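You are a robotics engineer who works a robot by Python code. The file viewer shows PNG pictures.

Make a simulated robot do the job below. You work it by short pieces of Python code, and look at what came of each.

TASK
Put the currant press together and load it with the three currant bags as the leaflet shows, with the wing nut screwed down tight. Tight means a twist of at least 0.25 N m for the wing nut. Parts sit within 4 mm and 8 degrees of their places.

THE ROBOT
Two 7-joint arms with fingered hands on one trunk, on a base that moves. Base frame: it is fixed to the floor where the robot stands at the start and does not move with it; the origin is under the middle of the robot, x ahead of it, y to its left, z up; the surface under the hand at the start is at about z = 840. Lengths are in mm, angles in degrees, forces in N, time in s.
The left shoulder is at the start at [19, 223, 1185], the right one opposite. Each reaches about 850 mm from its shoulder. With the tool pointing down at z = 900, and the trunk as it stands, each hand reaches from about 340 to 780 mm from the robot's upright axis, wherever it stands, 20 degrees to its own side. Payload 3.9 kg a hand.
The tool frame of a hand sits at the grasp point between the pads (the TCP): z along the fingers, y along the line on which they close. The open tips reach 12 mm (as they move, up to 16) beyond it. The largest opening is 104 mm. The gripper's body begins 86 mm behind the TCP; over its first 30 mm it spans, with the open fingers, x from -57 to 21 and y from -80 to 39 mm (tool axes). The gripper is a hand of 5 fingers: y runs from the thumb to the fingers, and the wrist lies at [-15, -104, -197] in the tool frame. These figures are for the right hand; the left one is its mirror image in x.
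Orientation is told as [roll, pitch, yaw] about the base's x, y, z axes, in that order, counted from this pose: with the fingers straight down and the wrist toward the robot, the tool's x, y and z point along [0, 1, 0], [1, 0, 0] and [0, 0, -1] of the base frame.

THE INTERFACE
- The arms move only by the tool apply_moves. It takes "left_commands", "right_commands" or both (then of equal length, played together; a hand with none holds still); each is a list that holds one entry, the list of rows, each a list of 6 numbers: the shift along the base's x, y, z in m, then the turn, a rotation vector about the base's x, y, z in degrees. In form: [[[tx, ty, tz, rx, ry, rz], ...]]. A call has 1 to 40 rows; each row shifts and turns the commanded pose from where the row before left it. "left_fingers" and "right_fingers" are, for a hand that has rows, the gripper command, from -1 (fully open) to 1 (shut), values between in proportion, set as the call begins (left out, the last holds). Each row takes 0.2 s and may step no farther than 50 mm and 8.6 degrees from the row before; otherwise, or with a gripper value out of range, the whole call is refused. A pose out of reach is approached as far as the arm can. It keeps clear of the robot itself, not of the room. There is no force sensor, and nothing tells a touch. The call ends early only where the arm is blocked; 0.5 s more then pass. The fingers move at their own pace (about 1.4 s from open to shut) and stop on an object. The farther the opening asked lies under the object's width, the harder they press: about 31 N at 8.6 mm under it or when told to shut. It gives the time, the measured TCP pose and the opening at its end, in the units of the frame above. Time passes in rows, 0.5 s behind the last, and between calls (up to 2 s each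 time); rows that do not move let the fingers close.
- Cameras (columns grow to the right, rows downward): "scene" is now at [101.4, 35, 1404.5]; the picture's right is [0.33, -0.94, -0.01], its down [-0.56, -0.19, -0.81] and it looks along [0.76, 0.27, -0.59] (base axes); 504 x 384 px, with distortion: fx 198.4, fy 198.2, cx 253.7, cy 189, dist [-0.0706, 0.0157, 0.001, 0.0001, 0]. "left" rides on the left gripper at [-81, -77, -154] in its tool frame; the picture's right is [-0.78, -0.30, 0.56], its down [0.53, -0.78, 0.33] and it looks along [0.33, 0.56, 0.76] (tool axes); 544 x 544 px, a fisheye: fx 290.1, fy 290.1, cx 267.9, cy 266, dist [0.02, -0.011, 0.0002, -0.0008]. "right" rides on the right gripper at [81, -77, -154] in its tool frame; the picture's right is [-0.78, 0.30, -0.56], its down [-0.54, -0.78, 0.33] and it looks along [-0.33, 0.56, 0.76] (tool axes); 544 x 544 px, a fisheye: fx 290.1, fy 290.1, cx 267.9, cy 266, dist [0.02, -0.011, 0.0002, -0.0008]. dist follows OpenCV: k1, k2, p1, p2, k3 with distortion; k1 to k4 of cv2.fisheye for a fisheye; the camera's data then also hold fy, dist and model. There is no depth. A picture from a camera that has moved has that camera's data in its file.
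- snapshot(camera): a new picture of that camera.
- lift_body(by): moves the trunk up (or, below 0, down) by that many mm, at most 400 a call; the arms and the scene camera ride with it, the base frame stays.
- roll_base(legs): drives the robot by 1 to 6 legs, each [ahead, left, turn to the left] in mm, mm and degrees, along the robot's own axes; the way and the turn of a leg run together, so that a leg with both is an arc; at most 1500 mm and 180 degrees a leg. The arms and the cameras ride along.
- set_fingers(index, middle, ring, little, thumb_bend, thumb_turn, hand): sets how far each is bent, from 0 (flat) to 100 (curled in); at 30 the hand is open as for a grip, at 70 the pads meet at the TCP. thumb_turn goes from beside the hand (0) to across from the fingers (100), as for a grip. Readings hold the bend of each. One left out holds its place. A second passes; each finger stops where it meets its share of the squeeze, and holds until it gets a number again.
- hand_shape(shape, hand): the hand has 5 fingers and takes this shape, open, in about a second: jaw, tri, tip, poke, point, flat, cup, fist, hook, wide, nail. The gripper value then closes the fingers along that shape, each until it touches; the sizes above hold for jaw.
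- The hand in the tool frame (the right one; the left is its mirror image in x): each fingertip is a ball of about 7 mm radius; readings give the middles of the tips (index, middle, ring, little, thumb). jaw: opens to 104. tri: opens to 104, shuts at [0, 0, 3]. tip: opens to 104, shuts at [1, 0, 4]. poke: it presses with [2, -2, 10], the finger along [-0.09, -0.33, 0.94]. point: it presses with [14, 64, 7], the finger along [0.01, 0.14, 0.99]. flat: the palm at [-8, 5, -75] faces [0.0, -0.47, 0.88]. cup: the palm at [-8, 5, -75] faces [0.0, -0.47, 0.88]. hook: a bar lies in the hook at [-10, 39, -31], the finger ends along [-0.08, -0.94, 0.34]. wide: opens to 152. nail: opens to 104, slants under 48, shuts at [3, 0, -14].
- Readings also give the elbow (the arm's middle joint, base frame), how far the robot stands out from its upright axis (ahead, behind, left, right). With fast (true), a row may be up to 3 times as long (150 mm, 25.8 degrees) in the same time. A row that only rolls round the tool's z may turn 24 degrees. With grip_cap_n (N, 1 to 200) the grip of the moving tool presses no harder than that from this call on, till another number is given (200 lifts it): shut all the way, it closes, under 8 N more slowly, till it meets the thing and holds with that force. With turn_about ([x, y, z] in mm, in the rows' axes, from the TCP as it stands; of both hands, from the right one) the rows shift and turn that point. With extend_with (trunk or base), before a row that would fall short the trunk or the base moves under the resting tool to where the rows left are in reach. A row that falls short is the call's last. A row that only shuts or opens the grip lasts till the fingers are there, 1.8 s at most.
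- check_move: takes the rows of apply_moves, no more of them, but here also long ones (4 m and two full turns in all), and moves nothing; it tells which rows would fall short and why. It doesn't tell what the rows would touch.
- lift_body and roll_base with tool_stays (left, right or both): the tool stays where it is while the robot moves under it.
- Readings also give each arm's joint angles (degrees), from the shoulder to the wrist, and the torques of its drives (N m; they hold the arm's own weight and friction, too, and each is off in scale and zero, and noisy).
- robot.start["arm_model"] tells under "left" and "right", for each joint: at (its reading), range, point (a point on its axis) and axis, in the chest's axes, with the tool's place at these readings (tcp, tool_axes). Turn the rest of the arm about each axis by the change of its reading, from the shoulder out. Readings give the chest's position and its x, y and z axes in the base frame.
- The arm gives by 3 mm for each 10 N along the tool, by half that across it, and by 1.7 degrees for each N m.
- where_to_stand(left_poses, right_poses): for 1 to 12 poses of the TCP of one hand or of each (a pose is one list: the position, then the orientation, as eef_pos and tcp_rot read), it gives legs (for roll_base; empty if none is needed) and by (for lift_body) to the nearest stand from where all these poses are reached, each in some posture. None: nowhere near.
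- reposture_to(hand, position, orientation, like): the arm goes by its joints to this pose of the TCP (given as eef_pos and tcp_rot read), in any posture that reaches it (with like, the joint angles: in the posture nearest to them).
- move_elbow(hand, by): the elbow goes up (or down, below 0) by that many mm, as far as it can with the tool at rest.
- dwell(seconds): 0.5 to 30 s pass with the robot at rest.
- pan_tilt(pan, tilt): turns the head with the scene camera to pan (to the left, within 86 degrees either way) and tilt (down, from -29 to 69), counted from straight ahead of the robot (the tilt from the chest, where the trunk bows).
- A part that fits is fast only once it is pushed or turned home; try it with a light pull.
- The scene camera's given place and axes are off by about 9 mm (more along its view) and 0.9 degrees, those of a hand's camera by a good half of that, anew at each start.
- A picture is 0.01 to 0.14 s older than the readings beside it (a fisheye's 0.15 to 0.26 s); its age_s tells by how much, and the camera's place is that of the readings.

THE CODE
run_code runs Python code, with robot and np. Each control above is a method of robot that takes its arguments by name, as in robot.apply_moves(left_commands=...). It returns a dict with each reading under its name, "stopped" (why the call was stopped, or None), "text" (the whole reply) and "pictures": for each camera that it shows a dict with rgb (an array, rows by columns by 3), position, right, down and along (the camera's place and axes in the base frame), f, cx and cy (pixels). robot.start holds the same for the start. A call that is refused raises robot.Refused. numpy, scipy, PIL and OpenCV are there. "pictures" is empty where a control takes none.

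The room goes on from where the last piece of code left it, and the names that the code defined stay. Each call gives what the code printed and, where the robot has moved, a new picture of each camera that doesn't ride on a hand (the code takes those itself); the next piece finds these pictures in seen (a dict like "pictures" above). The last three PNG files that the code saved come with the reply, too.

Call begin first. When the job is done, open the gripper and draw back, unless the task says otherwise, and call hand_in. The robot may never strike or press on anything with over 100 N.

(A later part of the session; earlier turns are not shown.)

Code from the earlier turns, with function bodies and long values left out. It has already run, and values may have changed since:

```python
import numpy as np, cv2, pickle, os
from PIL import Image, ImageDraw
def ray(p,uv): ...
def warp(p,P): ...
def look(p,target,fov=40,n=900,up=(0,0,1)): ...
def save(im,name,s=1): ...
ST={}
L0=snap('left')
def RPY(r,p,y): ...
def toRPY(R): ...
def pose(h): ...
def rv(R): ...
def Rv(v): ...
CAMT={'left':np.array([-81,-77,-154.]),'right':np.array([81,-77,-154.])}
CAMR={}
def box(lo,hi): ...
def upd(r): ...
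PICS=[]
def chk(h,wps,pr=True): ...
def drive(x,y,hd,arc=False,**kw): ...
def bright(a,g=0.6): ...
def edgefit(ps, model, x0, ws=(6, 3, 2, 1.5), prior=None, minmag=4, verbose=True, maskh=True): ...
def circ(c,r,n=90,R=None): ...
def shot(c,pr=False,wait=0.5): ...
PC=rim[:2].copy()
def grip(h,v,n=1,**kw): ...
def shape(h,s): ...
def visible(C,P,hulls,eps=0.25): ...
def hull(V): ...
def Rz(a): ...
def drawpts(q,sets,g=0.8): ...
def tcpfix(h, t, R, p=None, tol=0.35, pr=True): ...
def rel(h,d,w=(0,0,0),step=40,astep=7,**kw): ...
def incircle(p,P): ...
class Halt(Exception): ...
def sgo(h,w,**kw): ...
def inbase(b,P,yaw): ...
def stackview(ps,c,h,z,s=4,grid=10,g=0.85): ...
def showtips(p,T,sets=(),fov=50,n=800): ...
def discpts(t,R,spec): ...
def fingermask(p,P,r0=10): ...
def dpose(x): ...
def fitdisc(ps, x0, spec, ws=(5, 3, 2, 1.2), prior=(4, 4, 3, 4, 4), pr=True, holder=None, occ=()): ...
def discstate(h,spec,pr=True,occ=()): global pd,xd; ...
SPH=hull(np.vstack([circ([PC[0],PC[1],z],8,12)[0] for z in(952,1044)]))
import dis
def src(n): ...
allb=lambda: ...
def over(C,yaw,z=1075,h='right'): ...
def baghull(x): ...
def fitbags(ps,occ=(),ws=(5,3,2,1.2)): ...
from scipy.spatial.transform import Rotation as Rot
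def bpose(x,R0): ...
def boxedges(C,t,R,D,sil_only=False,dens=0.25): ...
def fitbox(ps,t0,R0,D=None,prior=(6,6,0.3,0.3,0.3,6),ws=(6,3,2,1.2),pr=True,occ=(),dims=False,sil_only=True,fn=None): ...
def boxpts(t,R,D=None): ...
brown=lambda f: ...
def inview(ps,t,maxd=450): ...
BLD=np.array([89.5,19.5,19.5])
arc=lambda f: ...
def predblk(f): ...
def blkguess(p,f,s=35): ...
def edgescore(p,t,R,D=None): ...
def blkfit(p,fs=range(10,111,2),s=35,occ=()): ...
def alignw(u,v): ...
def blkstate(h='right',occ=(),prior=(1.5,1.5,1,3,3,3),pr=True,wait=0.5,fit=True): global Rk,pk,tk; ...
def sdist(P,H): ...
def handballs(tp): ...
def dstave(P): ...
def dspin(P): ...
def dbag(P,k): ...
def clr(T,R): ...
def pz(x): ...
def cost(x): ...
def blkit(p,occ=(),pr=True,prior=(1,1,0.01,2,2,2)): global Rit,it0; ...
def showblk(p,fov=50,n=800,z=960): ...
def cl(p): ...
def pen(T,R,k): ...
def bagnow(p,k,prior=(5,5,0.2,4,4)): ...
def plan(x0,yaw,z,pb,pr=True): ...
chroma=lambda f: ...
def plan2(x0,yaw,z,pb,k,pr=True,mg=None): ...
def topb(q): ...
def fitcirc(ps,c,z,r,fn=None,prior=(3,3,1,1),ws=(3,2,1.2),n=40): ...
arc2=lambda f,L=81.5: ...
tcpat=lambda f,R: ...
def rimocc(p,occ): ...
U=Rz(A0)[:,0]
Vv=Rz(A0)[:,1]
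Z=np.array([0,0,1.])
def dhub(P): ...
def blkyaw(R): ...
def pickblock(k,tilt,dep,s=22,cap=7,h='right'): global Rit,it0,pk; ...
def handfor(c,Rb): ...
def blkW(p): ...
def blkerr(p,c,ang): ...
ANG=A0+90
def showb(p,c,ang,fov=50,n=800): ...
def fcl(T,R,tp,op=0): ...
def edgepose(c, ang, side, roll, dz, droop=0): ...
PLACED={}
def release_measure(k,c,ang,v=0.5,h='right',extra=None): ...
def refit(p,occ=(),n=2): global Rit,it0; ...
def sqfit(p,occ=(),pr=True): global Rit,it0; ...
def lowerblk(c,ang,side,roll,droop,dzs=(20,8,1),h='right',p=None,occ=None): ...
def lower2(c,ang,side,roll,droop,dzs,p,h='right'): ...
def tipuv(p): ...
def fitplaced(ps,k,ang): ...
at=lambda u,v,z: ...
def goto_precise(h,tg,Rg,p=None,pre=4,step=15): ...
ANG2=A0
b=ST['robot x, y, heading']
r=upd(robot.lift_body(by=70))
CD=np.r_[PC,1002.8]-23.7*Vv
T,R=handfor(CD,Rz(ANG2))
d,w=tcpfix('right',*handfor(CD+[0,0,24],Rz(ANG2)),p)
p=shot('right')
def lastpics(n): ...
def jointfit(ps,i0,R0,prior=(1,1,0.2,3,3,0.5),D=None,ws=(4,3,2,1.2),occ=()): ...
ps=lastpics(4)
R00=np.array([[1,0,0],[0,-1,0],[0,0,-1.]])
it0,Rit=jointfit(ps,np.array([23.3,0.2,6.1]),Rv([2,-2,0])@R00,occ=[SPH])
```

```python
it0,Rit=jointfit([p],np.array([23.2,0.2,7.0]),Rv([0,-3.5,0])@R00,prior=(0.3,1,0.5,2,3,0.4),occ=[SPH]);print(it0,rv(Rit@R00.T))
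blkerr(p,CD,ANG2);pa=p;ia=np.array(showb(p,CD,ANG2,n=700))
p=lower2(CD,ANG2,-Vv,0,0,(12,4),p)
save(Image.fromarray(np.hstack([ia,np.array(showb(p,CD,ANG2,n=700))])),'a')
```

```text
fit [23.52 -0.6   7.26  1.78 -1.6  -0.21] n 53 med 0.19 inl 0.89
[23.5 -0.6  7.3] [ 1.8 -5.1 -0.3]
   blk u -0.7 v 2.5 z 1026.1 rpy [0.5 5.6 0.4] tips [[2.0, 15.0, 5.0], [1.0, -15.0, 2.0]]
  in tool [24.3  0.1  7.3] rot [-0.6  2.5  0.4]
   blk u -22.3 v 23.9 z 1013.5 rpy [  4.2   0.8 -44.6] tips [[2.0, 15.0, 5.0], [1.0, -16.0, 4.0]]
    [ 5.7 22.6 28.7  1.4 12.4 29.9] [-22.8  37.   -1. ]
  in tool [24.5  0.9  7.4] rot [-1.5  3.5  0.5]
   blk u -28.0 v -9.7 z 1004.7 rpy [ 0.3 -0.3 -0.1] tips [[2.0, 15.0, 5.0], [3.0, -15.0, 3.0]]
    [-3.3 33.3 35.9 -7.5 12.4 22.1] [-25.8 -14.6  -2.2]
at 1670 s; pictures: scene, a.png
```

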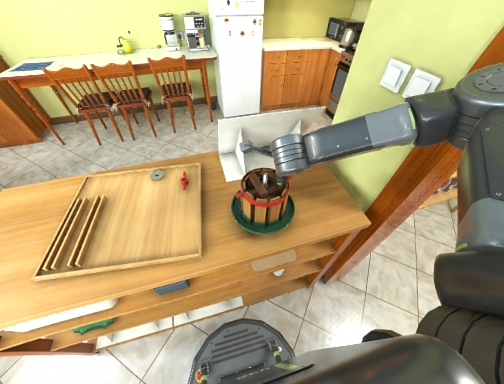

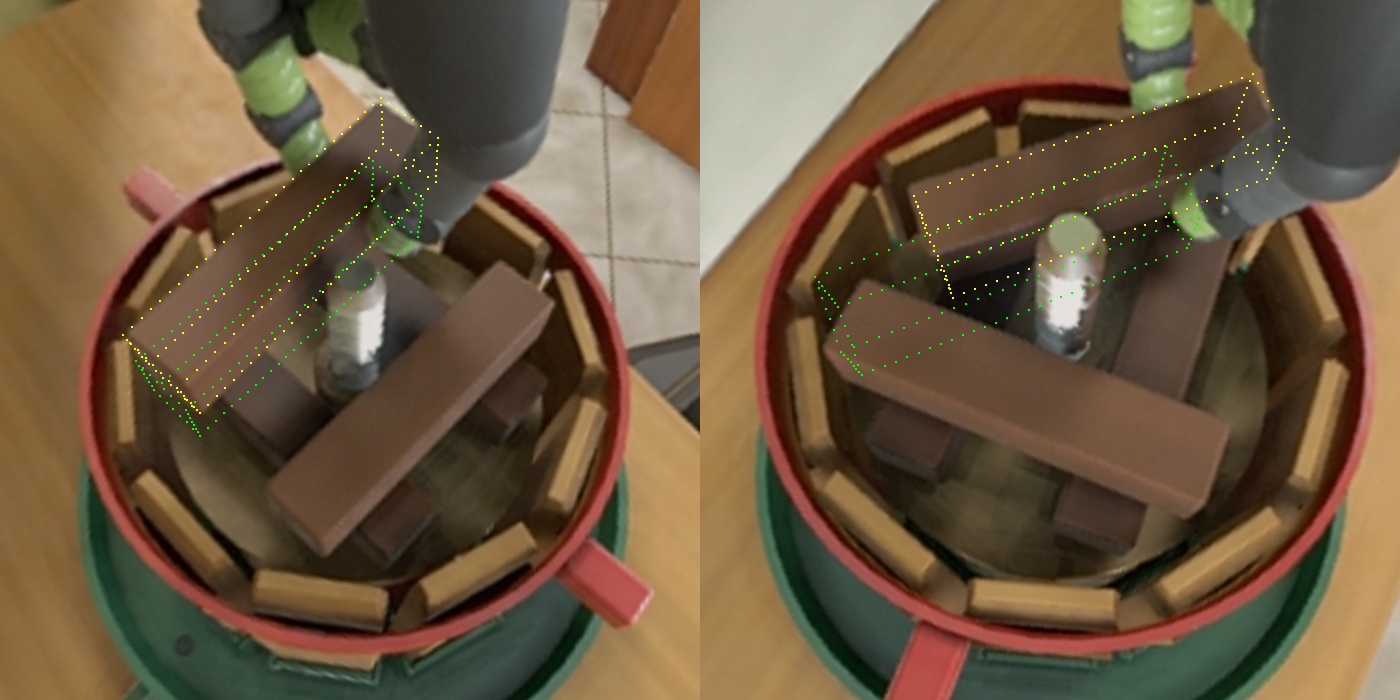

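```python
RB0=np.array([[1,0,0],[0,-1,0],[0,0,-1.]])
R00=np.array([[0,1,0],[1,0,0],[0,0,-1.]])
import types,builtins
def gl(code):
    s=set(i.argval for i in dis.get_instructions(code) if i.opname=='LOAD_GLOBAL')
    for c in code.co_consts:
        if isinstance(c,types.CodeType): s|=gl(c)
    return s
core=['go','sgo','chk','rel','play','drive','inbase','grip','shape','shot','tcpfix','proj','ray','look','topview','showtips','edgefit','fitdisc','snap','localize','upd','applycal','setposes','path_rows','rowsB','toW','toB','campose','go2','rel2','sideview','fk','ik']
used=set();todo=list(core)
while todo:
    n=todo.pop()
    if n in used or n not in globals():continue
    used.add(n);f=globals()[n]
    if isinstance(f,types.FunctionType) and f.__globals__ is globals(): todo+=list(gl(f.__code__))
print({n:type(globals()[n]).__name__ for n in sorted(used) if not isinstance(globals()[n],(types.FunctionType,types.ModuleType))})
p=shot('right',pr=True)
print(p['tips'][[0,4]])
print(fcl(p['tv'],p['Rv'],p['tips']));blkerr(p,CD,ANG2)
save(showtips(p,np.r_[PC,1000],[(boxpts(*blkW(p)),(255,255,0))]+[(boxpts(*PLACED[k]),(0,255,0)) for k in PLACED],fov=55,n=900),'a')
```

```text
{'AM': 'dict', 'CAL': 'dict', 'CAMR': 'dict', 'CAMT': 'dict', 'Halt': 'type', 'L0': 'dict', 'MAP': 'tuple', 'PICS': 'list', 'R0': 'ndarray', 'R00': 'ndarray', 'RAW': 'dict', 'Rot': 'type', 'ST': 'dict', 'WA': 'float', 'WO': 'ndarray', 'WR': 'ndarray', 'robot': 'Robot', 'sift': 'SIFT'}
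loc n 90 near 1 [-0.1  -0.09  0.14  0.02 -0.02  0.03] tcp [ 602.43 -428.61 1014.02] [  2.8   -4.87 -35.06]
[[  1.9  14.6   4.6]
 [  3.2 -14.9   2.7]]
[ 1.8 25.2 29.8 -2.9  7.9 23.3]
   blk u 3.8 v -10.7 z 1007.9 rpy [-3.1  2.3 44.7] tips [[2.0, 15.0, 5.0], [3.0, -15.0, 3.0]]
at 1670 s; pictures: scene, a.png
```

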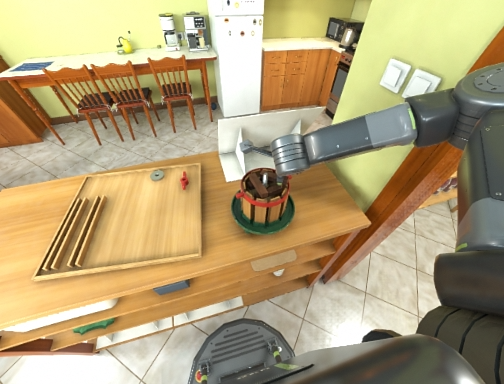

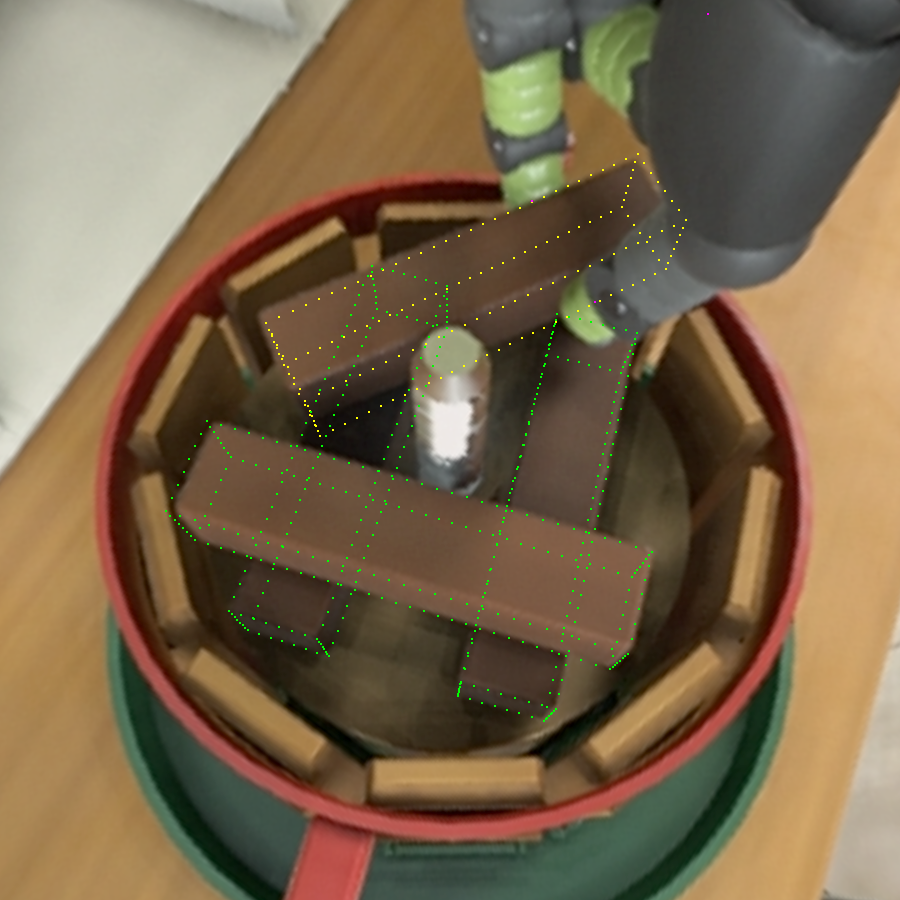

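```python
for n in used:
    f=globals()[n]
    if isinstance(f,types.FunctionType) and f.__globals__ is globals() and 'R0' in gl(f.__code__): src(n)
rel('right',[0,0,50],step=8)
p1=shot('right');print(p1['tips'][[0,4]])
sgo('right',[(np.array([560,-420,1085.]),RPY(0,0,-60))],step=15,astep=4)
p2=shot('right')
it0,Rit=jointfit([p1,p2],np.array([23.5,0.3,6.5]),Rv([-3,-2,0])@RB0,prior=(1,1,0.7,6,5,0.6),ws=(6,4,3,2,1.2),occ=[SPH]);print(it0,rv(Rit@RB0.T))
save(Image.fromarray(np.hstack([np.array(showtips(q,blkW(q)[0],[(boxpts(*blkW(q)),(255,255,0))],fov=38,n=700)) for q in (p1,p2)])),'a')
```

```text
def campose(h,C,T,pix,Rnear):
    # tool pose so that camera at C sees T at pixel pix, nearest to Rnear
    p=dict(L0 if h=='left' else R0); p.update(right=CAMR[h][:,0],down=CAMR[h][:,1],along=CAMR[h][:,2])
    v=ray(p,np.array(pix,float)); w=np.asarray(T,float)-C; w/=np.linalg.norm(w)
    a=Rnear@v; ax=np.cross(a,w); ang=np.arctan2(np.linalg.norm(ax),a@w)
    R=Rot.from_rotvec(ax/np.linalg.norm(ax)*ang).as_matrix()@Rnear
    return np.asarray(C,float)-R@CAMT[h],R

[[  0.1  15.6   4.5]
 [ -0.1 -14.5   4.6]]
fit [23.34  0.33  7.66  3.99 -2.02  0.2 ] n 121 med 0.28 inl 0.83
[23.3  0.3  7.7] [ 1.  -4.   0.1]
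at 1675 s; pictures: scene, a.png
```

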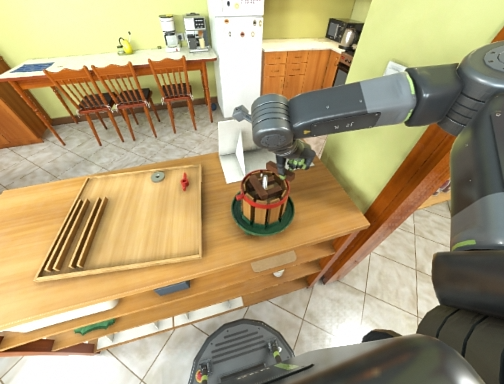

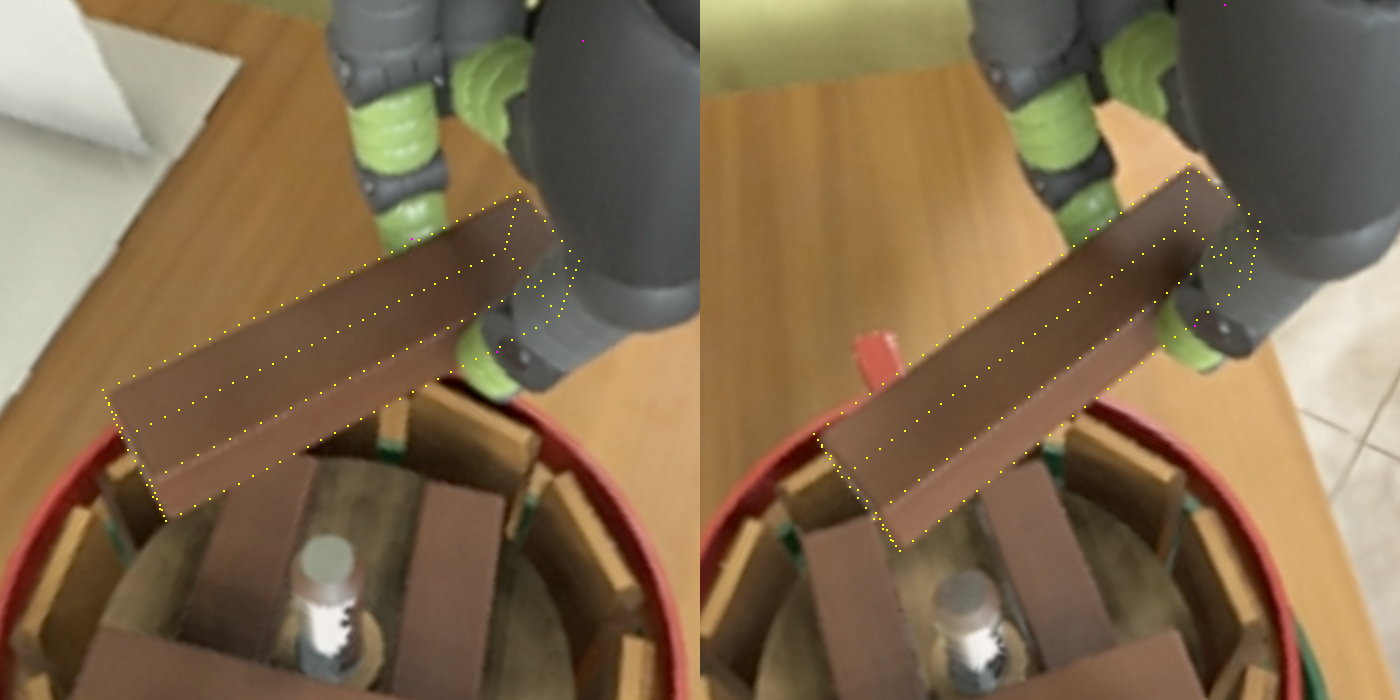

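```python
def RPY(r,p,y,_B=np.array([[0,1,0],[1,0,0],[0,0,-1.]])): return Rot.from_euler('xyz',[r,p,y],degrees=True).as_matrix()@_B
def toRPY(R,_B=np.array([[0,1,0],[1,0,0],[0,0,-1.]])): return Rot.from_matrix(R@_B.T).as_euler('xyz',degrees=True)
_CAMP={'left':L0,'right':[q for q in PICS if q['cam']=='right'][0]}
def campose(h,C,T,pix,Rnear):
    p=dict(_CAMP[h]); p.update(right=CAMR[h][:,0],down=CAMR[h][:,1],along=CAMR[h][:,2])
    v=ray(p,np.array(pix,float)); w=np.asarray(T,float)-C; w/=np.linalg.norm(w)
    a=Rnear@v; ax=np.cross(a,w); ang=np.arctan2(np.linalg.norm(ax),a@w)
    R=Rot.from_rotvec(ax/np.linalg.norm(ax)*ang).as_matrix()@Rnear
    return np.asarray(C,float)-R@CAMT[h],R
def tcpfix(h,t,R,p=None,tol=0.35,pr=True,maxd=15,maxw=16):
    p=p or shot(h);d=np.asarray(t)-p['tv'];w=rv(R@p['Rv'].T)
    if pr:
        with np.printoptions(precision=2):print('fix',d,w)
    if np.hypot(*d[:2])>maxd or np.linalg.norm(w)>maxw: raise Halt('large fix %s %s'%(d,w))
    return d,w
sgo('right',[handfor(CD+[0,0,72],Rz(ANG2))],step=15,astep=4)
p=shot('right');blkerr(p,CD,ANG2)
d,w=tcpfix('right',*handfor(CD+[0,0,24],Rz(ANG2)),p);rel('right',d*[0.8,0.8,1],w,step=12)
p=shot('right');blkerr(p,CD,ANG2)
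p=lower2(CD,ANG2,-Vv,0,0,(12,4),p)
save(showb(p,CD,ANG2),'a')
```

```text
blk u -1.1 v -0.1 z 1073.5 rpy [-0.  -0.1 -0.2] tips [[0.0, 16.0, 4.0], [0.0, -13.0, 2.0]]
fix [  1.06   0.2  -46.66] [0.02 0.14 0.17]
   blk u -1.6 v -1.2 z 1026.7 rpy [-0.1 -0.1 -0.1] tips [[0.0, 16.0, 4.0], [0.0, -13.0, 2.0]]
  in tool [23.3 -0.1  7.6] rot [-2.5 -2.5 -0.7]
   blk u 0.4 v -0.2 z 1014.0 rpy [-0.1 -0.1 -0.1] tips [[0.0, 16.0, 4.0], [0.0, -13.0, 2.0]]
    [ 8.7  6.8 21.9  4.4 12.8 31.6] [ 0.4 -0.1 -0.8]
  in tool [23.2 -0.1  7.6] rot [-2.3 -2.4 -0.7]
   blk u 0.3 v 1.3 z 1005.9 rpy [0.1 0.4 0.4] tips [[0.0, 16.0, 4.0], [0.0, -13.0, 2.0]]
    [ 4.8  6.9 15.1  5.6  4.5 23.3] [ 0.1  1.2 -0.7]
at 1682 s; pictures: scene, a.png
```

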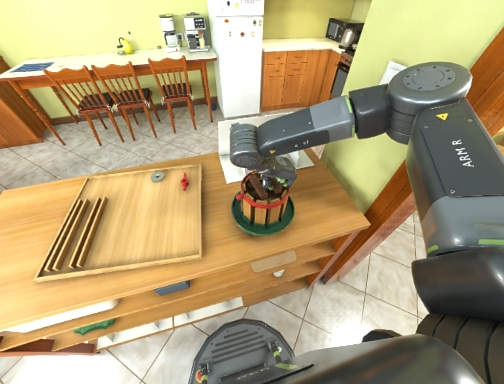

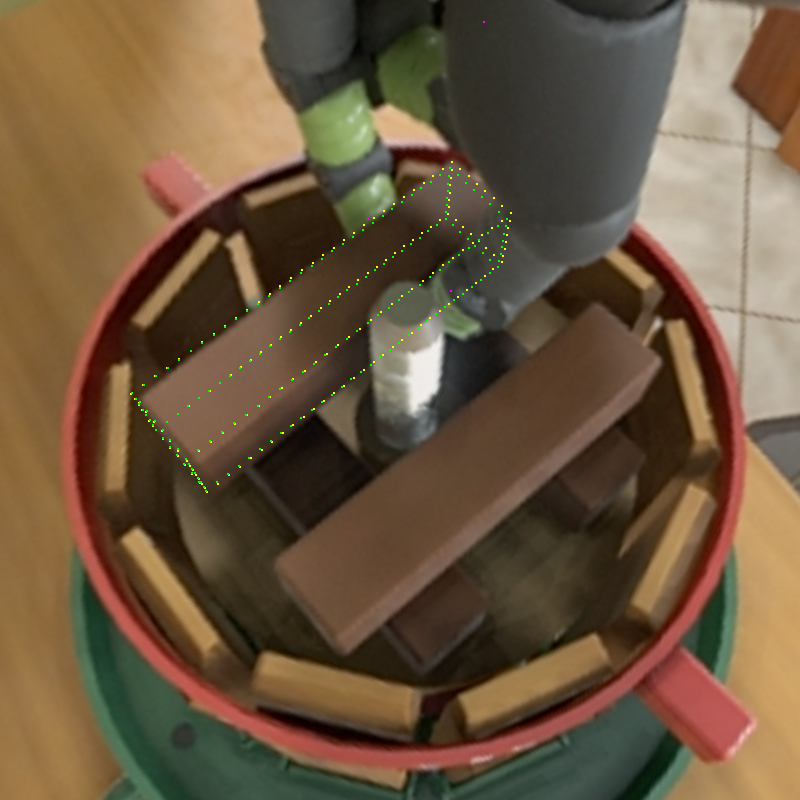

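```python
rel('right',-0.6*Vv-2.8*Z)
p=shot('right');blkerr(p,CD,ANG2)
release_measure(3,CD,ANG2,v=0.52)
ps=lastpics(2)
for k in range(4):fitplaced(ps,k,ANG if k<2 else ANG2)
```

```text
blk u 0.5 v 0.2 z 1003.5 rpy [0.  0.3 0.3] tips [[0.0, 16.0, 4.0], [0.0, -13.0, 2.0]]
grip right 0.52 open 22.3 tips [[-0.1, 20.4, 3.6], [-9.3, -3.0, -50.5], [-25.2, -6.2, -56.3], [-36.5, -7.9, -64.0], [-0.4, -20.6, 4.0]] [59.0, 95.0, 96.0, 98.0, 62.0, 100.0]
fit [ 608.55 -398.89 1001.21    1.09    0.17    1.56] n 100 med 0.16 inl 0.97
PLACED u -1.8 v -23.0 z 1001.2 [ 1.1 -0.   1.6] spindle seen at u,v -1.0 0.2
block 0 u 24.0 v 0.4 z 982.4 [-0.6  0.2 -0.4]
block 1 u -25.1 v -0.3 z 982.1 [-1.1 -0.1  1.2]
block 2 u -0.2 v 23.3 z 1003.9 [-1.8  0.  -0.4]
block 3 u -1.8 v -23.1 z 1001.1 [ 1.2 -0.1  1.6]
at 1690 s; pictures: scene, a.png
```

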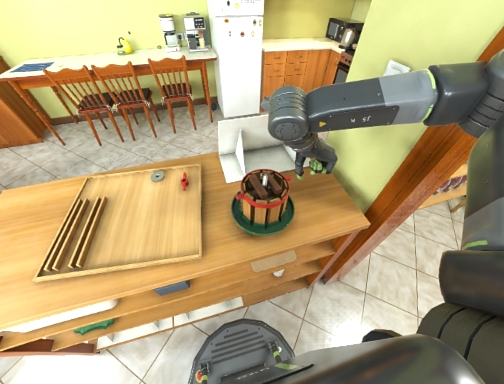

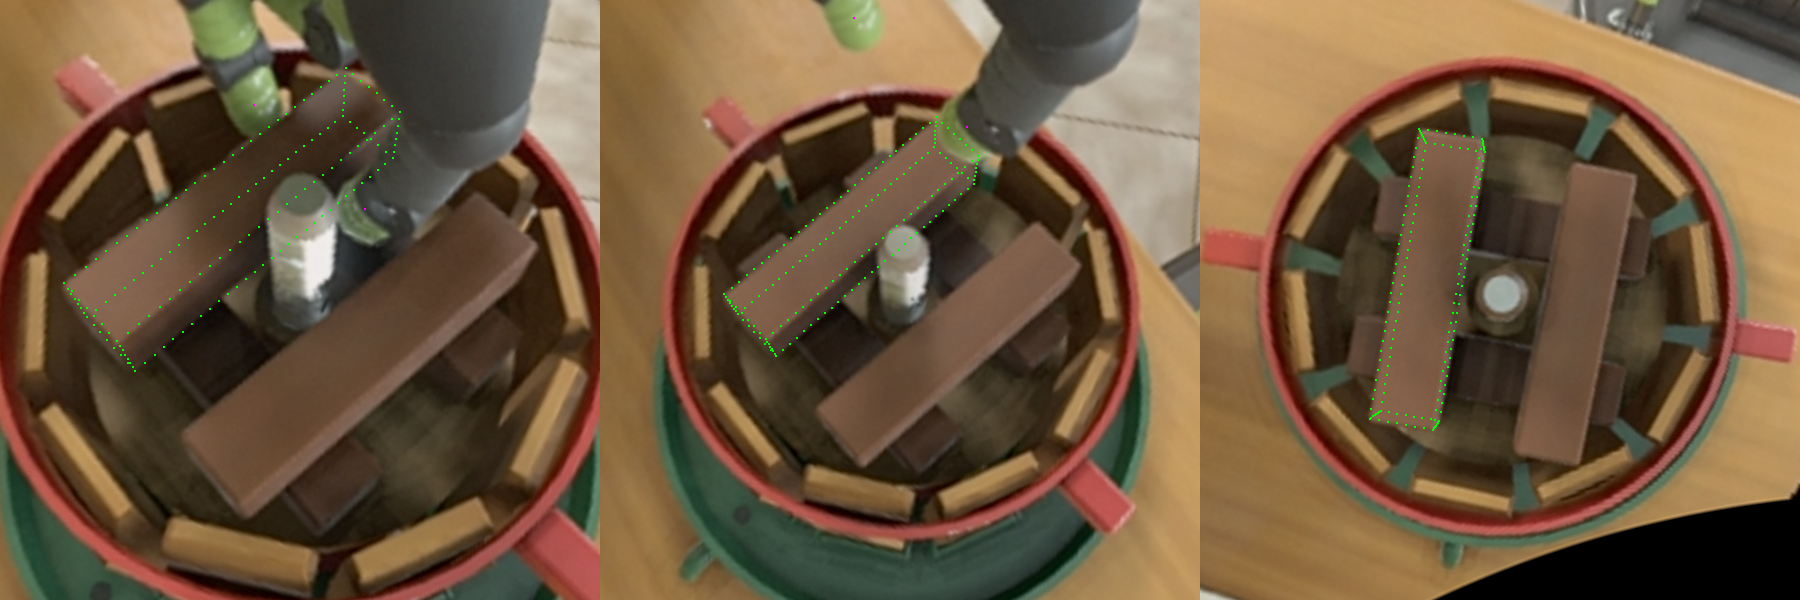

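```python
def uvview(q,z,h=70,s=6,outl=(),c=None):
    c=PC if c is None else c
    a=np.arange(int(2*h*s))/s-h;A,B=np.meshgrid(a,a);P=np.r_[c,z]-B[...,None]*U-A[...,None]*Vv
    im=Image.fromarray(bright(warp(q,P),0.75));d=ImageDraw.Draw(im)
    for O in outl:
        for u,v in O:
            x,y=(h-v)*s,(h-u)*s;d.ellipse([x-1,y-1,x+1,y+1],fill=(0,255,0))
    return np.array(im)
def rect(cu,cv,lu,lv): return [(cu+su*lu/2,cv+t*lv/2) for su in(-1,1) for t in np.linspace(-1,1,int(lv/3))]+[(cu+t*lu/2,cv+sv*lv/2) for sv in(-1,1) for t in np.linspace(-1,1,int(lu/3))]
def spin(q): return edgefit([q],lambda x,p:circ([x[0],x[1],1043],4.75,40),PC,ws=(2,1.2),prior=(3,3),maskh=False,verbose=False)
q=ps[-1];c=spin(q);print(c-PC)
save(Image.fromarray(np.hstack([uvview(q,1012.3,outl=[rect(0,24,90,20),rect(0,-24,90,20)],c=c),uvview(q,992.3,outl=[rect(24,0,20,90),rect(-24,0,20,90)],c=c)])),'a')
```

```text
[-1.  0.]
at 1690 s; pictures: a.png
```

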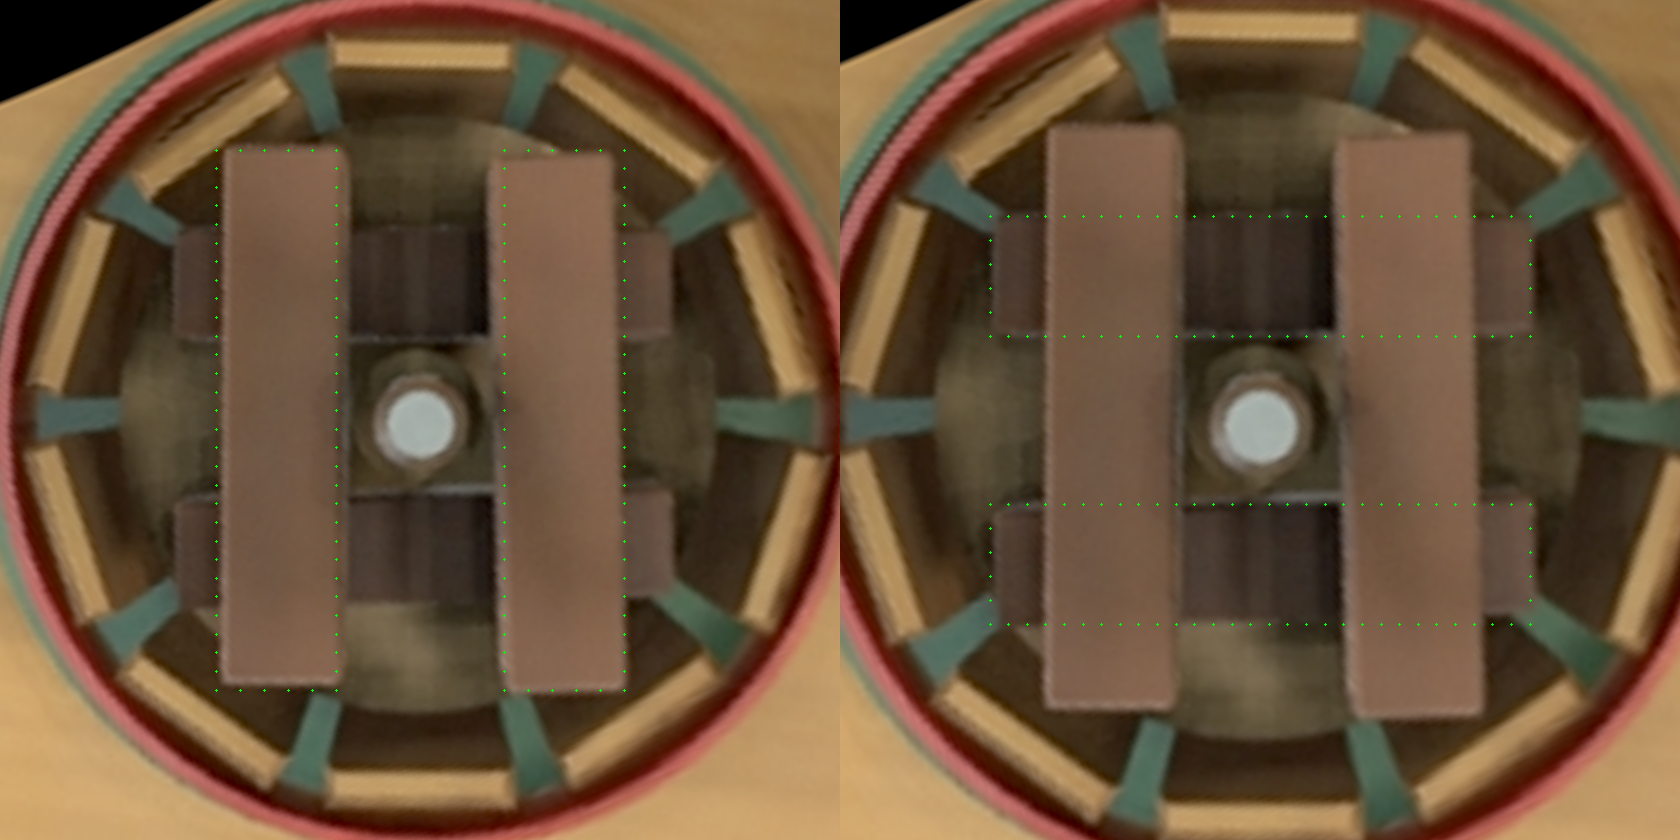

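```python
b=ST['robot x, y, heading']
sgo('right',[inbase(b,(450,-200,1110),-50),inbase(b,(460,-130,1110),-25)],step=30)
shape('right','tri');grip('right',-0.4)
drive(126,140,14)
r=upd(robot.lift_body(by=-90));print(r['stopped'],ST['chest position'],ST['stands out'])
for yaw in(-80,-70,-60,-50):
    Rg=RPY(0,0,yaw);print(yaw,chk('right',[(np.array([892,9,920.]),Rg),(np.array([892,9,857.]),Rg)],pr=False))
WP=[]
for P,yaw in(([800,-20,960],-10),([850,-130,930],-25),([790,-150,925],-5),([860,-50,925],-55),([800,-120,930],-60)):
    w=[(np.array(P,float),RPY(0,0,yaw))]
    if chk('right',w):sgo('right',w,step=30);WP.append(shot('right',pr=True))
save(Image.fromarray(np.hstack([np.array(drawpts(look(q,np.array([825,-107,860.]),35,450),[])) for q in WP[:4]])),'a')
save(stackview(WP,np.array([865,-45]),100,858,s=4),'b')
```

```text
tri 92.2 [[7.3, 57.3, 2.8], [-9.3, 52.7, 3.3], [-24.8, -6.7, -55.6], [-36.3, -7.9, -62.0], [0.2, -57.6, 1.6]] [32.0, 35.0, 95.0, 96.0, 35.0, 97.0]
grip right -0.4 open 74.9 tips [[8.4, 43.7, 4.3], [-9.0, 43.1, 4.6], [-25.0, -6.1, -56.3], [-36.3, -7.9, -62.0], [-0.2, -43.2, 2.9]] [42.0, 42.0, 95.0, 96.0, 41.0, 99.0]
base [126.9 137.6  14.5] stop None
None [ 106.4  133.7 1171.8] [526.0, 375.0, 594.0, 462.0]
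-80 False
-70 False
-60 False
-50 False
loc n 212 near 1 [-0.09 -0.18  0.24 -0.01 -0.02 -0.02] tcp [800.15 -22.52 960.36] [-0.09 -0.09 -9.96]
loc n 162 near 0 [-0.33  0.14  0.07  0.01  0.04 -0.01] tcp [ 851.68 -127.05  927.69] [  0.16   0.07 -25.01]
loc n 191 near 1 [-0.32 -0.04  0.12 -0.03 -0.03  0.04] tcp [ 789.92 -149.79  924.96] [-0.22  0.23 -5.03]
loc n 89 near 0 [-0.03  0.06  0.03  0.03  0.    0.  ] tcp [859.08 -52.06 925.92] [ -0.02   0.23 -54.68]
loc n 68 near 1 [ 0.05  0.01  0.11 -0.02 -0.05  0.05] tcp [ 801.42 -119.87  930.04] [  0.09  -0.12 -59.99]
at 1712 s; pictures: scene, a.png, b.png
```

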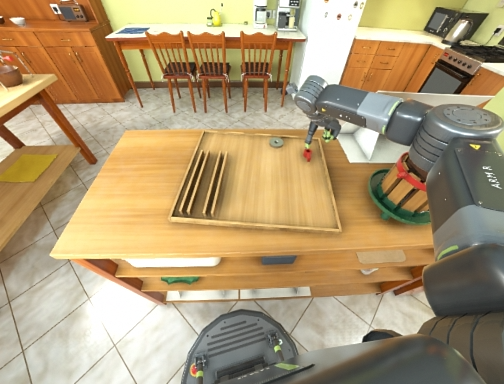

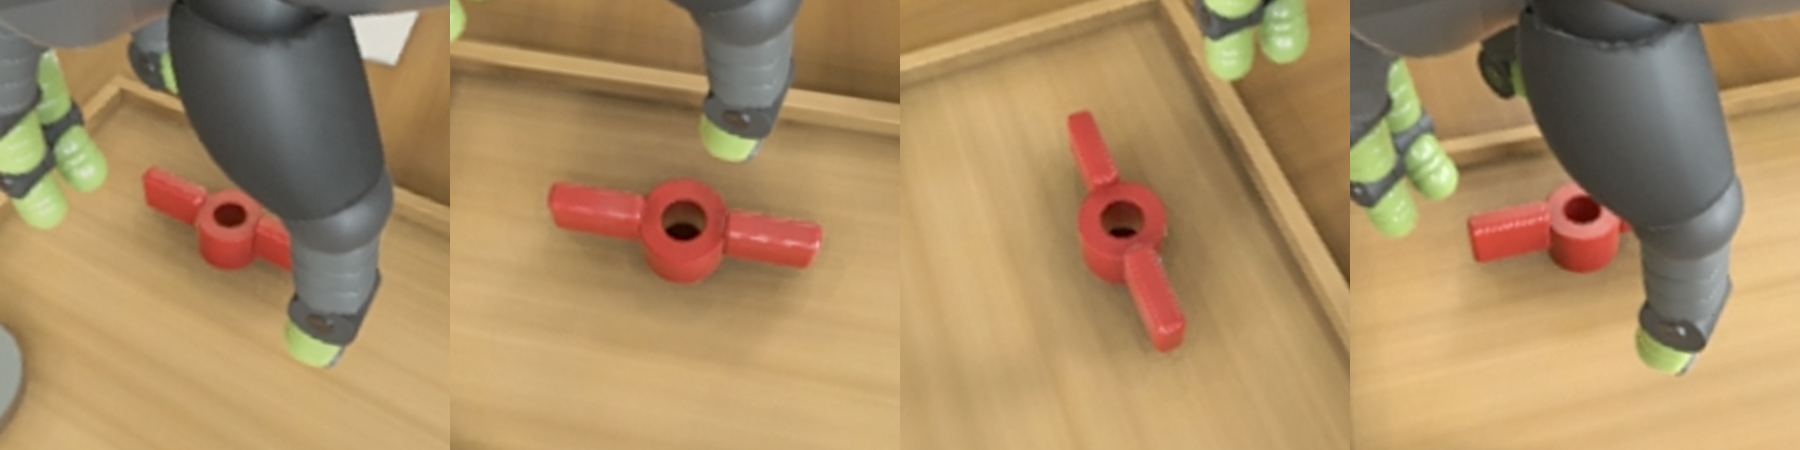

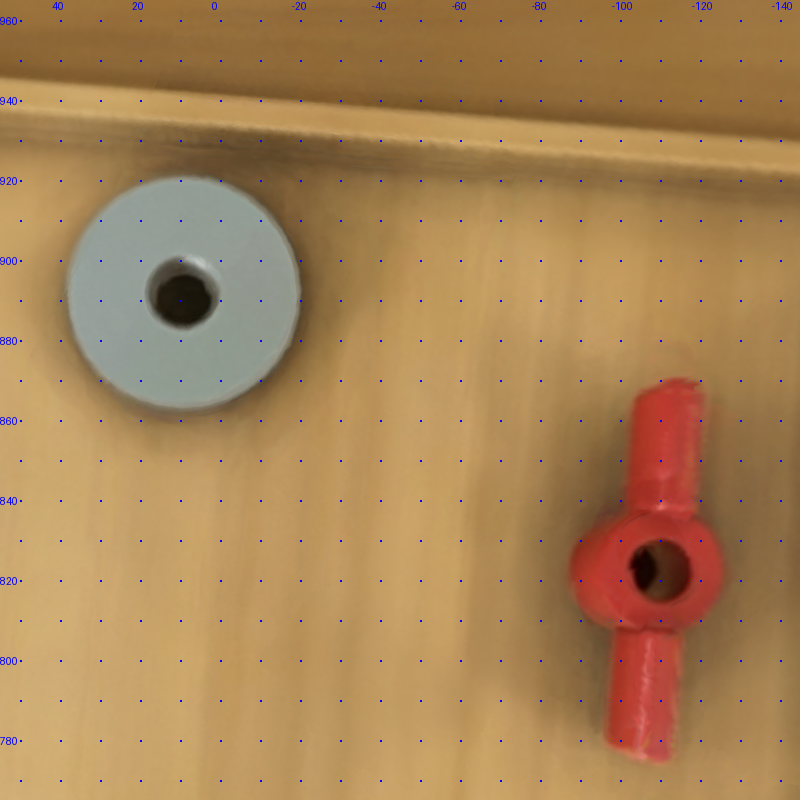

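```python
def fitrings(ps,c,rings,ws=(3,2,1.2),prior=None,fn=None,occ=()):
    # rings: list of (z,r,mode); free: centre + each z,r (index maps)
    L=[circ([0,0,0],1,int(r*1.6)+20) for z,r,m in rings];VV={}
    for q in ps:
        cc=q['position']-np.r_[c,0];v=[]
        for (z,r,m),(P,T) in zip(rings,L):
            s=P[:,:2]@cc[:2];W=np.r_[c,z]+P*r
            vv={'far':s<r,'near':s>r+10,'top':s>-1e9}[m]&incircle(q,W)&fingermask(q,W)
            if occ: vv&=visible(q['position'],W,occ,0)
            v.append(vv)
        VV[q['id']]=v
    def m(x,q):
        return np.vstack([np.r_[x[:2],x[2+2*i]]+P[v]*x[3+2*i] for i,((P,T),v) in enumerate(zip(L,VV[q['id']]))]),np.vstack([T[v] for (P,T),v in zip(L,VV[q['id']])])
    x0=np.r_[c,np.array([(z,r) for z,r,_ in rings]).ravel()]
    return edgefit([q for q in ps if sum(v.sum() for v in VV[q['id']])>5],m,x0,ws=ws,prior=prior or [3,3]+[3,2]*len(rings),maskh=False)
ps=inview([q for q in PICS if q.get('fused') and q['id']>300 and not(505<q['id']<530)],np.array([892,9,858.]),330);print(len(ps))
xw=fitrings(ps,(892,9),[(858,29,'top'),(858,8.5,'top'),(848.2,29,'near')])
ps2=WP+inview([q for q in PICS if q.get('fused') and 300<q['id']<500],np.array([825,-107,865.]),330)[::2];print(len(ps2))
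wing=hull(np.array([825,-107,864.])+box((-46,-5,-8),(46,5,8))@Rz(-4).T)
xn=fitrings(ps2,(824,-106),[(870,7.3,'top'),(870,14,'top'),(848.2,14,'near')])
def ringpts(x): return np.vstack([circ([x[0],x[1],x[2+2*i]],x[3+2*i],50)[0] for i in range((len(x)-2)//2)])
save(Image.fromarray(np.vstack([np.hstack([np.array(drawpts(look(q,np.array([825,-107,860.]),30,450),[(ringpts(xn),(0,255,0))])) for q in WP[:4]]),np.hstack([np.array(drawpts(look(q,np.array([892,9,855.]),30,450),[(ringpts(xw),(0,255,0))])) for q in (WP[0],WP[1],WP[3],ps[0])])])),'a')
```

```text
18
fit [891.83   9.5  858.7   28.89 858.05   8.3  846.93  27.73] n 1963 med 0.27 inl 0.91
6
fit [ 822.32 -104.88  870.88    7.33  871.     14.55  849.35   14.82] n 452 med 0.29 inl 0.88
at 1712 s; pictures: a.png
```

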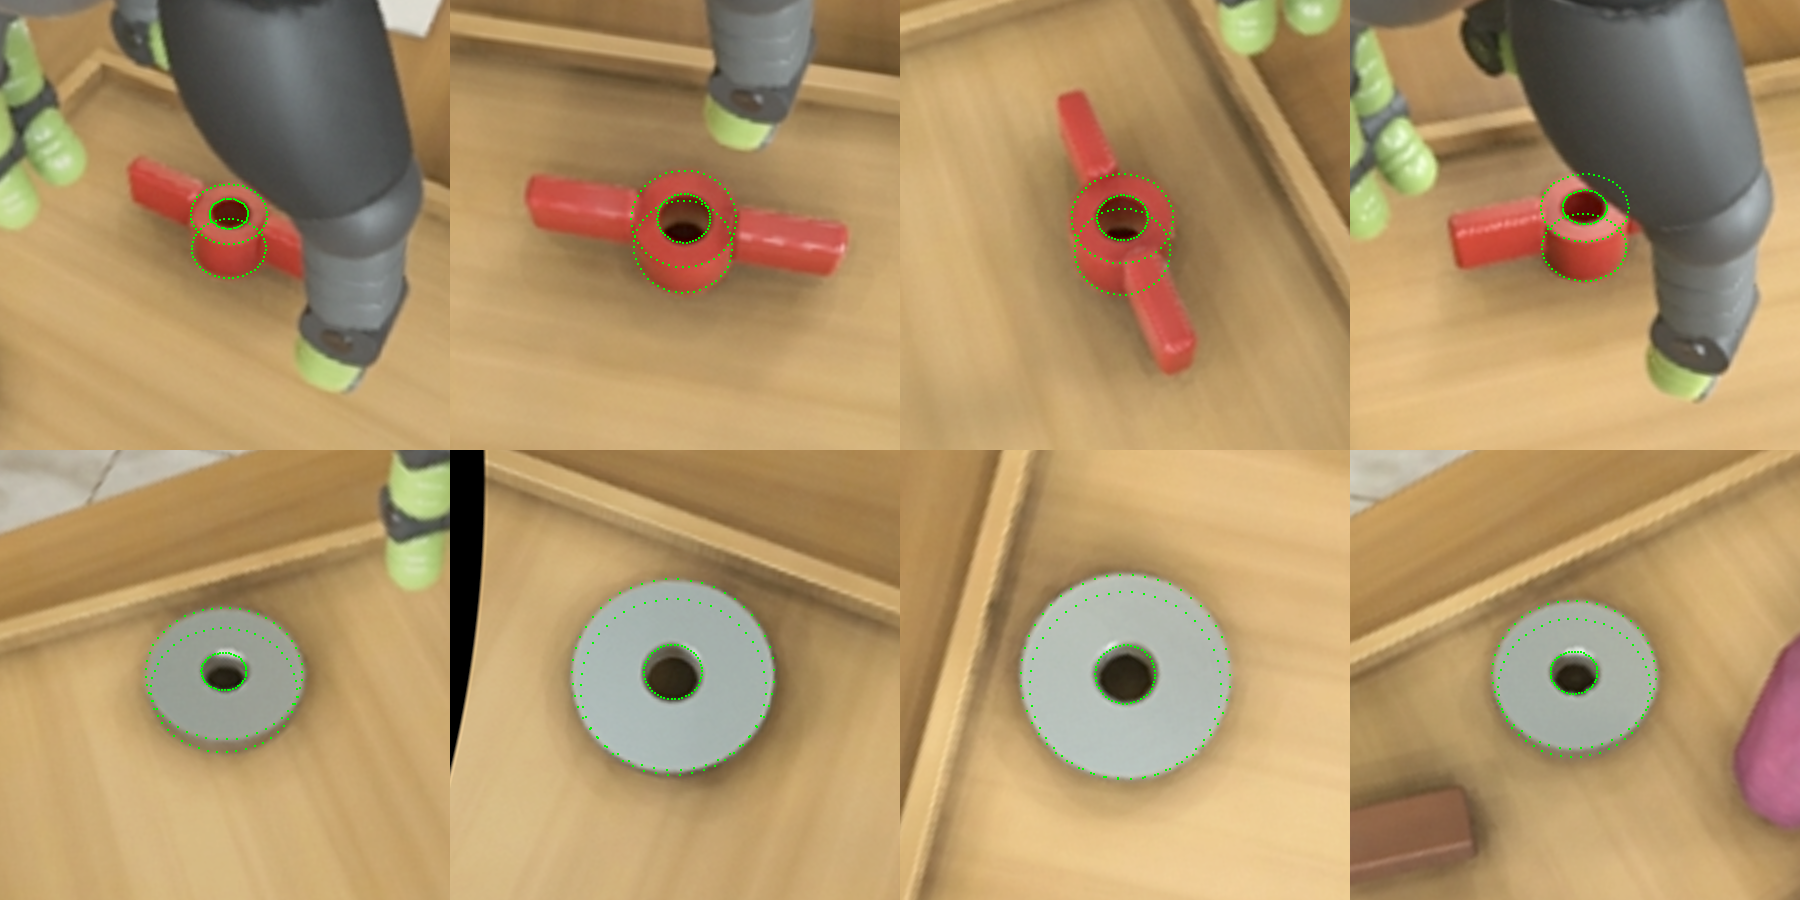

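```python
shape('right','poke');upd(robot.dwell(seconds=1))
Rg=RPY(0,0,-15);tp=np.array(ST['right_fingertips'][0],float);print(tp);tp=np.array([2.7,0.5,3.3])
tg=np.array([891.8,9.5,861.0])-Rg@tp
print(chk('right',[(tg+[0,0,40],Rg),(tg,Rg)]))
sgo('right',[(np.array([830,-40,950.]),RPY(0,0,-30)),(tg+[0,0,30],Rg)],step=30)
p=goto_precise('right',tg,Rg,pre=8)
p=shot('right');print(p['tv']-tg,p['tips'][0])
save(showtips(p,np.array([892,9,860.]),fov=35,n=600),'a')
```

```text
poke 0.1 [[2.7, 4.5, 4.5], [-9.3, -3.0, -42.4], [-24.6, -6.9, -52.1], [-38.0, -8.0, -55.0], [10.9, 2.1, -39.3]] [69.0, 91.0, 93.0, 92.0, 100.0, 93.0]
[ 2.4 -0.1  1.8]
True
fix [ -1.53  -0.42 -29.87] [0.34 0.17 0.34]
fix [ 2.35  0.26 -7.45] [-0.08  0.17 -0.16]
[-0.1  1.   0.2] [3.8 1.1 3.3]
at 1722 s; pictures: scene, a.png
```

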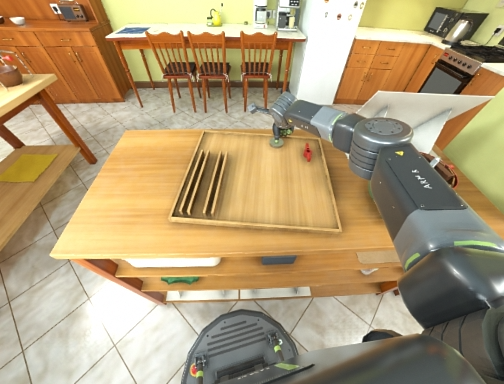

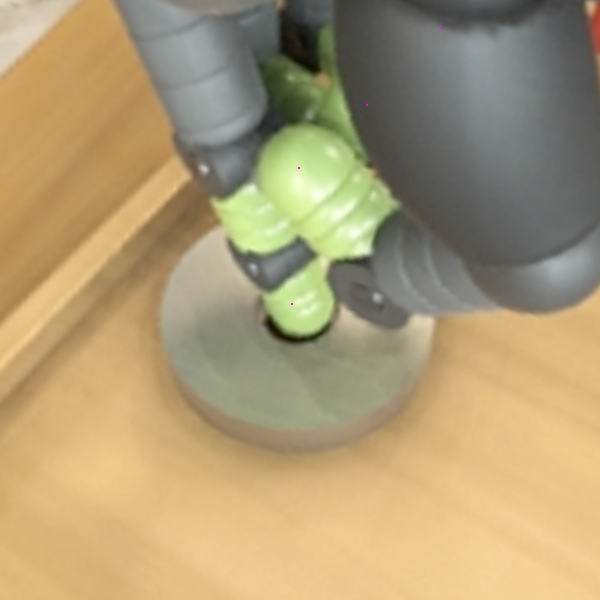

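```python
rel('right',[-6,0,-0.8],step=3)
for i in range(3):
    rel('right',[-30,6,0],step=8);print(pose('right')[0],ST['right_fingertips'][0])
p=shot('right');c=p['tv']+p['Rv']@p['tips'][0];print(c)
rel('right',[1,0,60],step=10)
shape('right','tri');grip('right',-0.45)
p=shot('right')
WSPEC=[(10.2,28.9,'top'),(10.2,8.3,'top'),(0.5,28.5,'near')];WD=[(10.2,28.9),(10.2,8.3),(0,28.9)]
xd=fitdisc([p],np.r_[c[0]+1.5,c[1],848.2,0,0],WSPEC,ws=(8,5,3,2,1.2),prior=(5,5,0.3,0.3,0.3));pd=p
save(showtips(p,np.r_[xd[:2],860],[(discpts(*dpose(xd),WD),(0,255,0))],fov=50,n=700),'a')
```

```text
[854.2  13.3 865.7] [3.5, -2.1, 2.7]
[824.   18.8 864.4] [1.9, 0.9, 2.4]
[793.6  24.9 865.1] [1.9, 0.9, 2.4]
[795.2  26.6 862. ]
tri 97.0 [[6.9, 53.4, 4.0], [-8.7, 55.9, 3.6], [-25.1, -6.5, -54.8], [-38.1, -9.1, -61.2], [-0.2, -55.9, 3.4]] [33.0, 32.0, 95.0, 96.0, 34.0, 99.0]
grip right -0.45 open 77.5 tips [[8.6, 43.1, 4.1], [-9.3, 45.9, 3.7], [-25.1, -6.5, -54.8], [-35.7, -8.1, -62.6], [0.8, -45.2, 2.6]] [41.0, 41.0, 95.0, 96.0, 40.0, 99.0]
fit [797.89  26.96 848.25  -0.07  -0.04] n 108 med 0.21 inl 0.89
at 1732 s; pictures: scene, a.png
```

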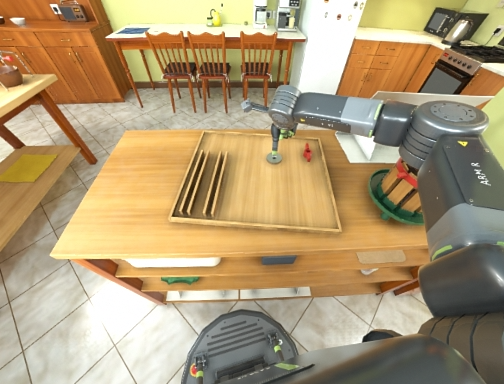

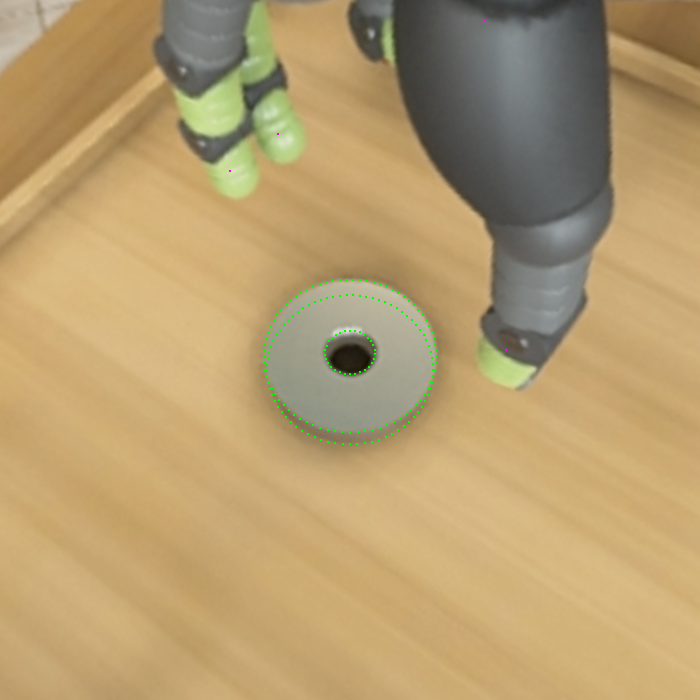

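```python
Rg=RPY(0,-0.5,-15)
tg=np.r_[xd[:2],859.6]-Rg@np.array([-0.2,0,0])
goto_precise('right',tg,Rg,p,pre=5)
p0=shot('right');print(p0['tv']-tg,toRPY(p0['Rv']),p0['tips'][[0,1,4]].tolist())
e=tg-p0['tv']
if np.abs(e).max()>0.8 and e[2]>-2.5: rel('right',e*0.8);p0=shot('right');print(p0['tv']-tg)
grip('right',1,grip_cap_n=5);grip('right',1,grip_cap_n=12)
p1=shot('right');xd=fitdisc([p1],xd,WSPEC,prior=(3,3,0.3,2,2));pd=p1;print(p1['tips'][[0,1,4]].tolist(),(xd[:3]-p1['tv'])@p1['Rv'])
rel('right',[0,0,8],step=4)
p=discstate('right',WSPEC);print(p['tips'][[0,1,4]].tolist(),(xd[:3]-p['tv'])@p['Rv'])
save(showtips(p,np.r_[xd[:2],xd[2]+10],[(discpts(*dpose(xd),WD),(0,255,0))],fov=45,n=700),'a')
```

```text
fix [  4.66   2.7  -63.78] [-0.2  -0.64 -0.18]
fix [ 0.91  0.43 -6.67] [-0.15 -0.15 -0.21]
[0.6 0.1 1.3] [  0.1  -0.2 -14.8] [[7.1, 39.1, 4.1], [-8.3, 38.1, 2.4], [0.3, -33.8, 4.6]]
[-0.2  0.9 -0.1]
grip right 1 open 62.1 tips [[9.2, 35.9, 3.8], [-9.1, 38.5, 3.9], [-24.2, -7.6, -55.9], [-36.2, -7.8, -62.9], [0.1, -39.2, 2.8]] [47.0, 46.0, 95.0, 96.0, 46.0, 99.0]
grip right 1 open 52.0 tips [[8.8, 31.9, 4.1], [-8.9, 31.0, 4.0], [-24.2, -7.6, -55.9], [-36.2, -7.8, -62.9], [0.0, -35.6, 3.6]] [50.0, 51.0, 95.0, 96.0, 49.0, 100.0]
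fit [795.75  26.71 848.37  -0.12  -0.17] n 67 med 0.37 inl 0.85
[[8.3, 30.9, 3.7], [-7.7, 30.0, 3.8], [0.3, -34.6, 2.6]] [-1.2 -2.5 10.9]
fit [795.52  26.01 854.81   0.72   0.2 ] n 65 med 0.3 inl 0.83
   disc off [189.39 401.91] z 854.8 tilt [0.72 0.2 ] hang -10.2
[[8.3, 30.9, 3.7], [-7.7, 30.0, 3.8], [0.3, -34.6, 2.6]] [-0.8 -3.  10.2]
at 1743 s; pictures: scene, a.png
```

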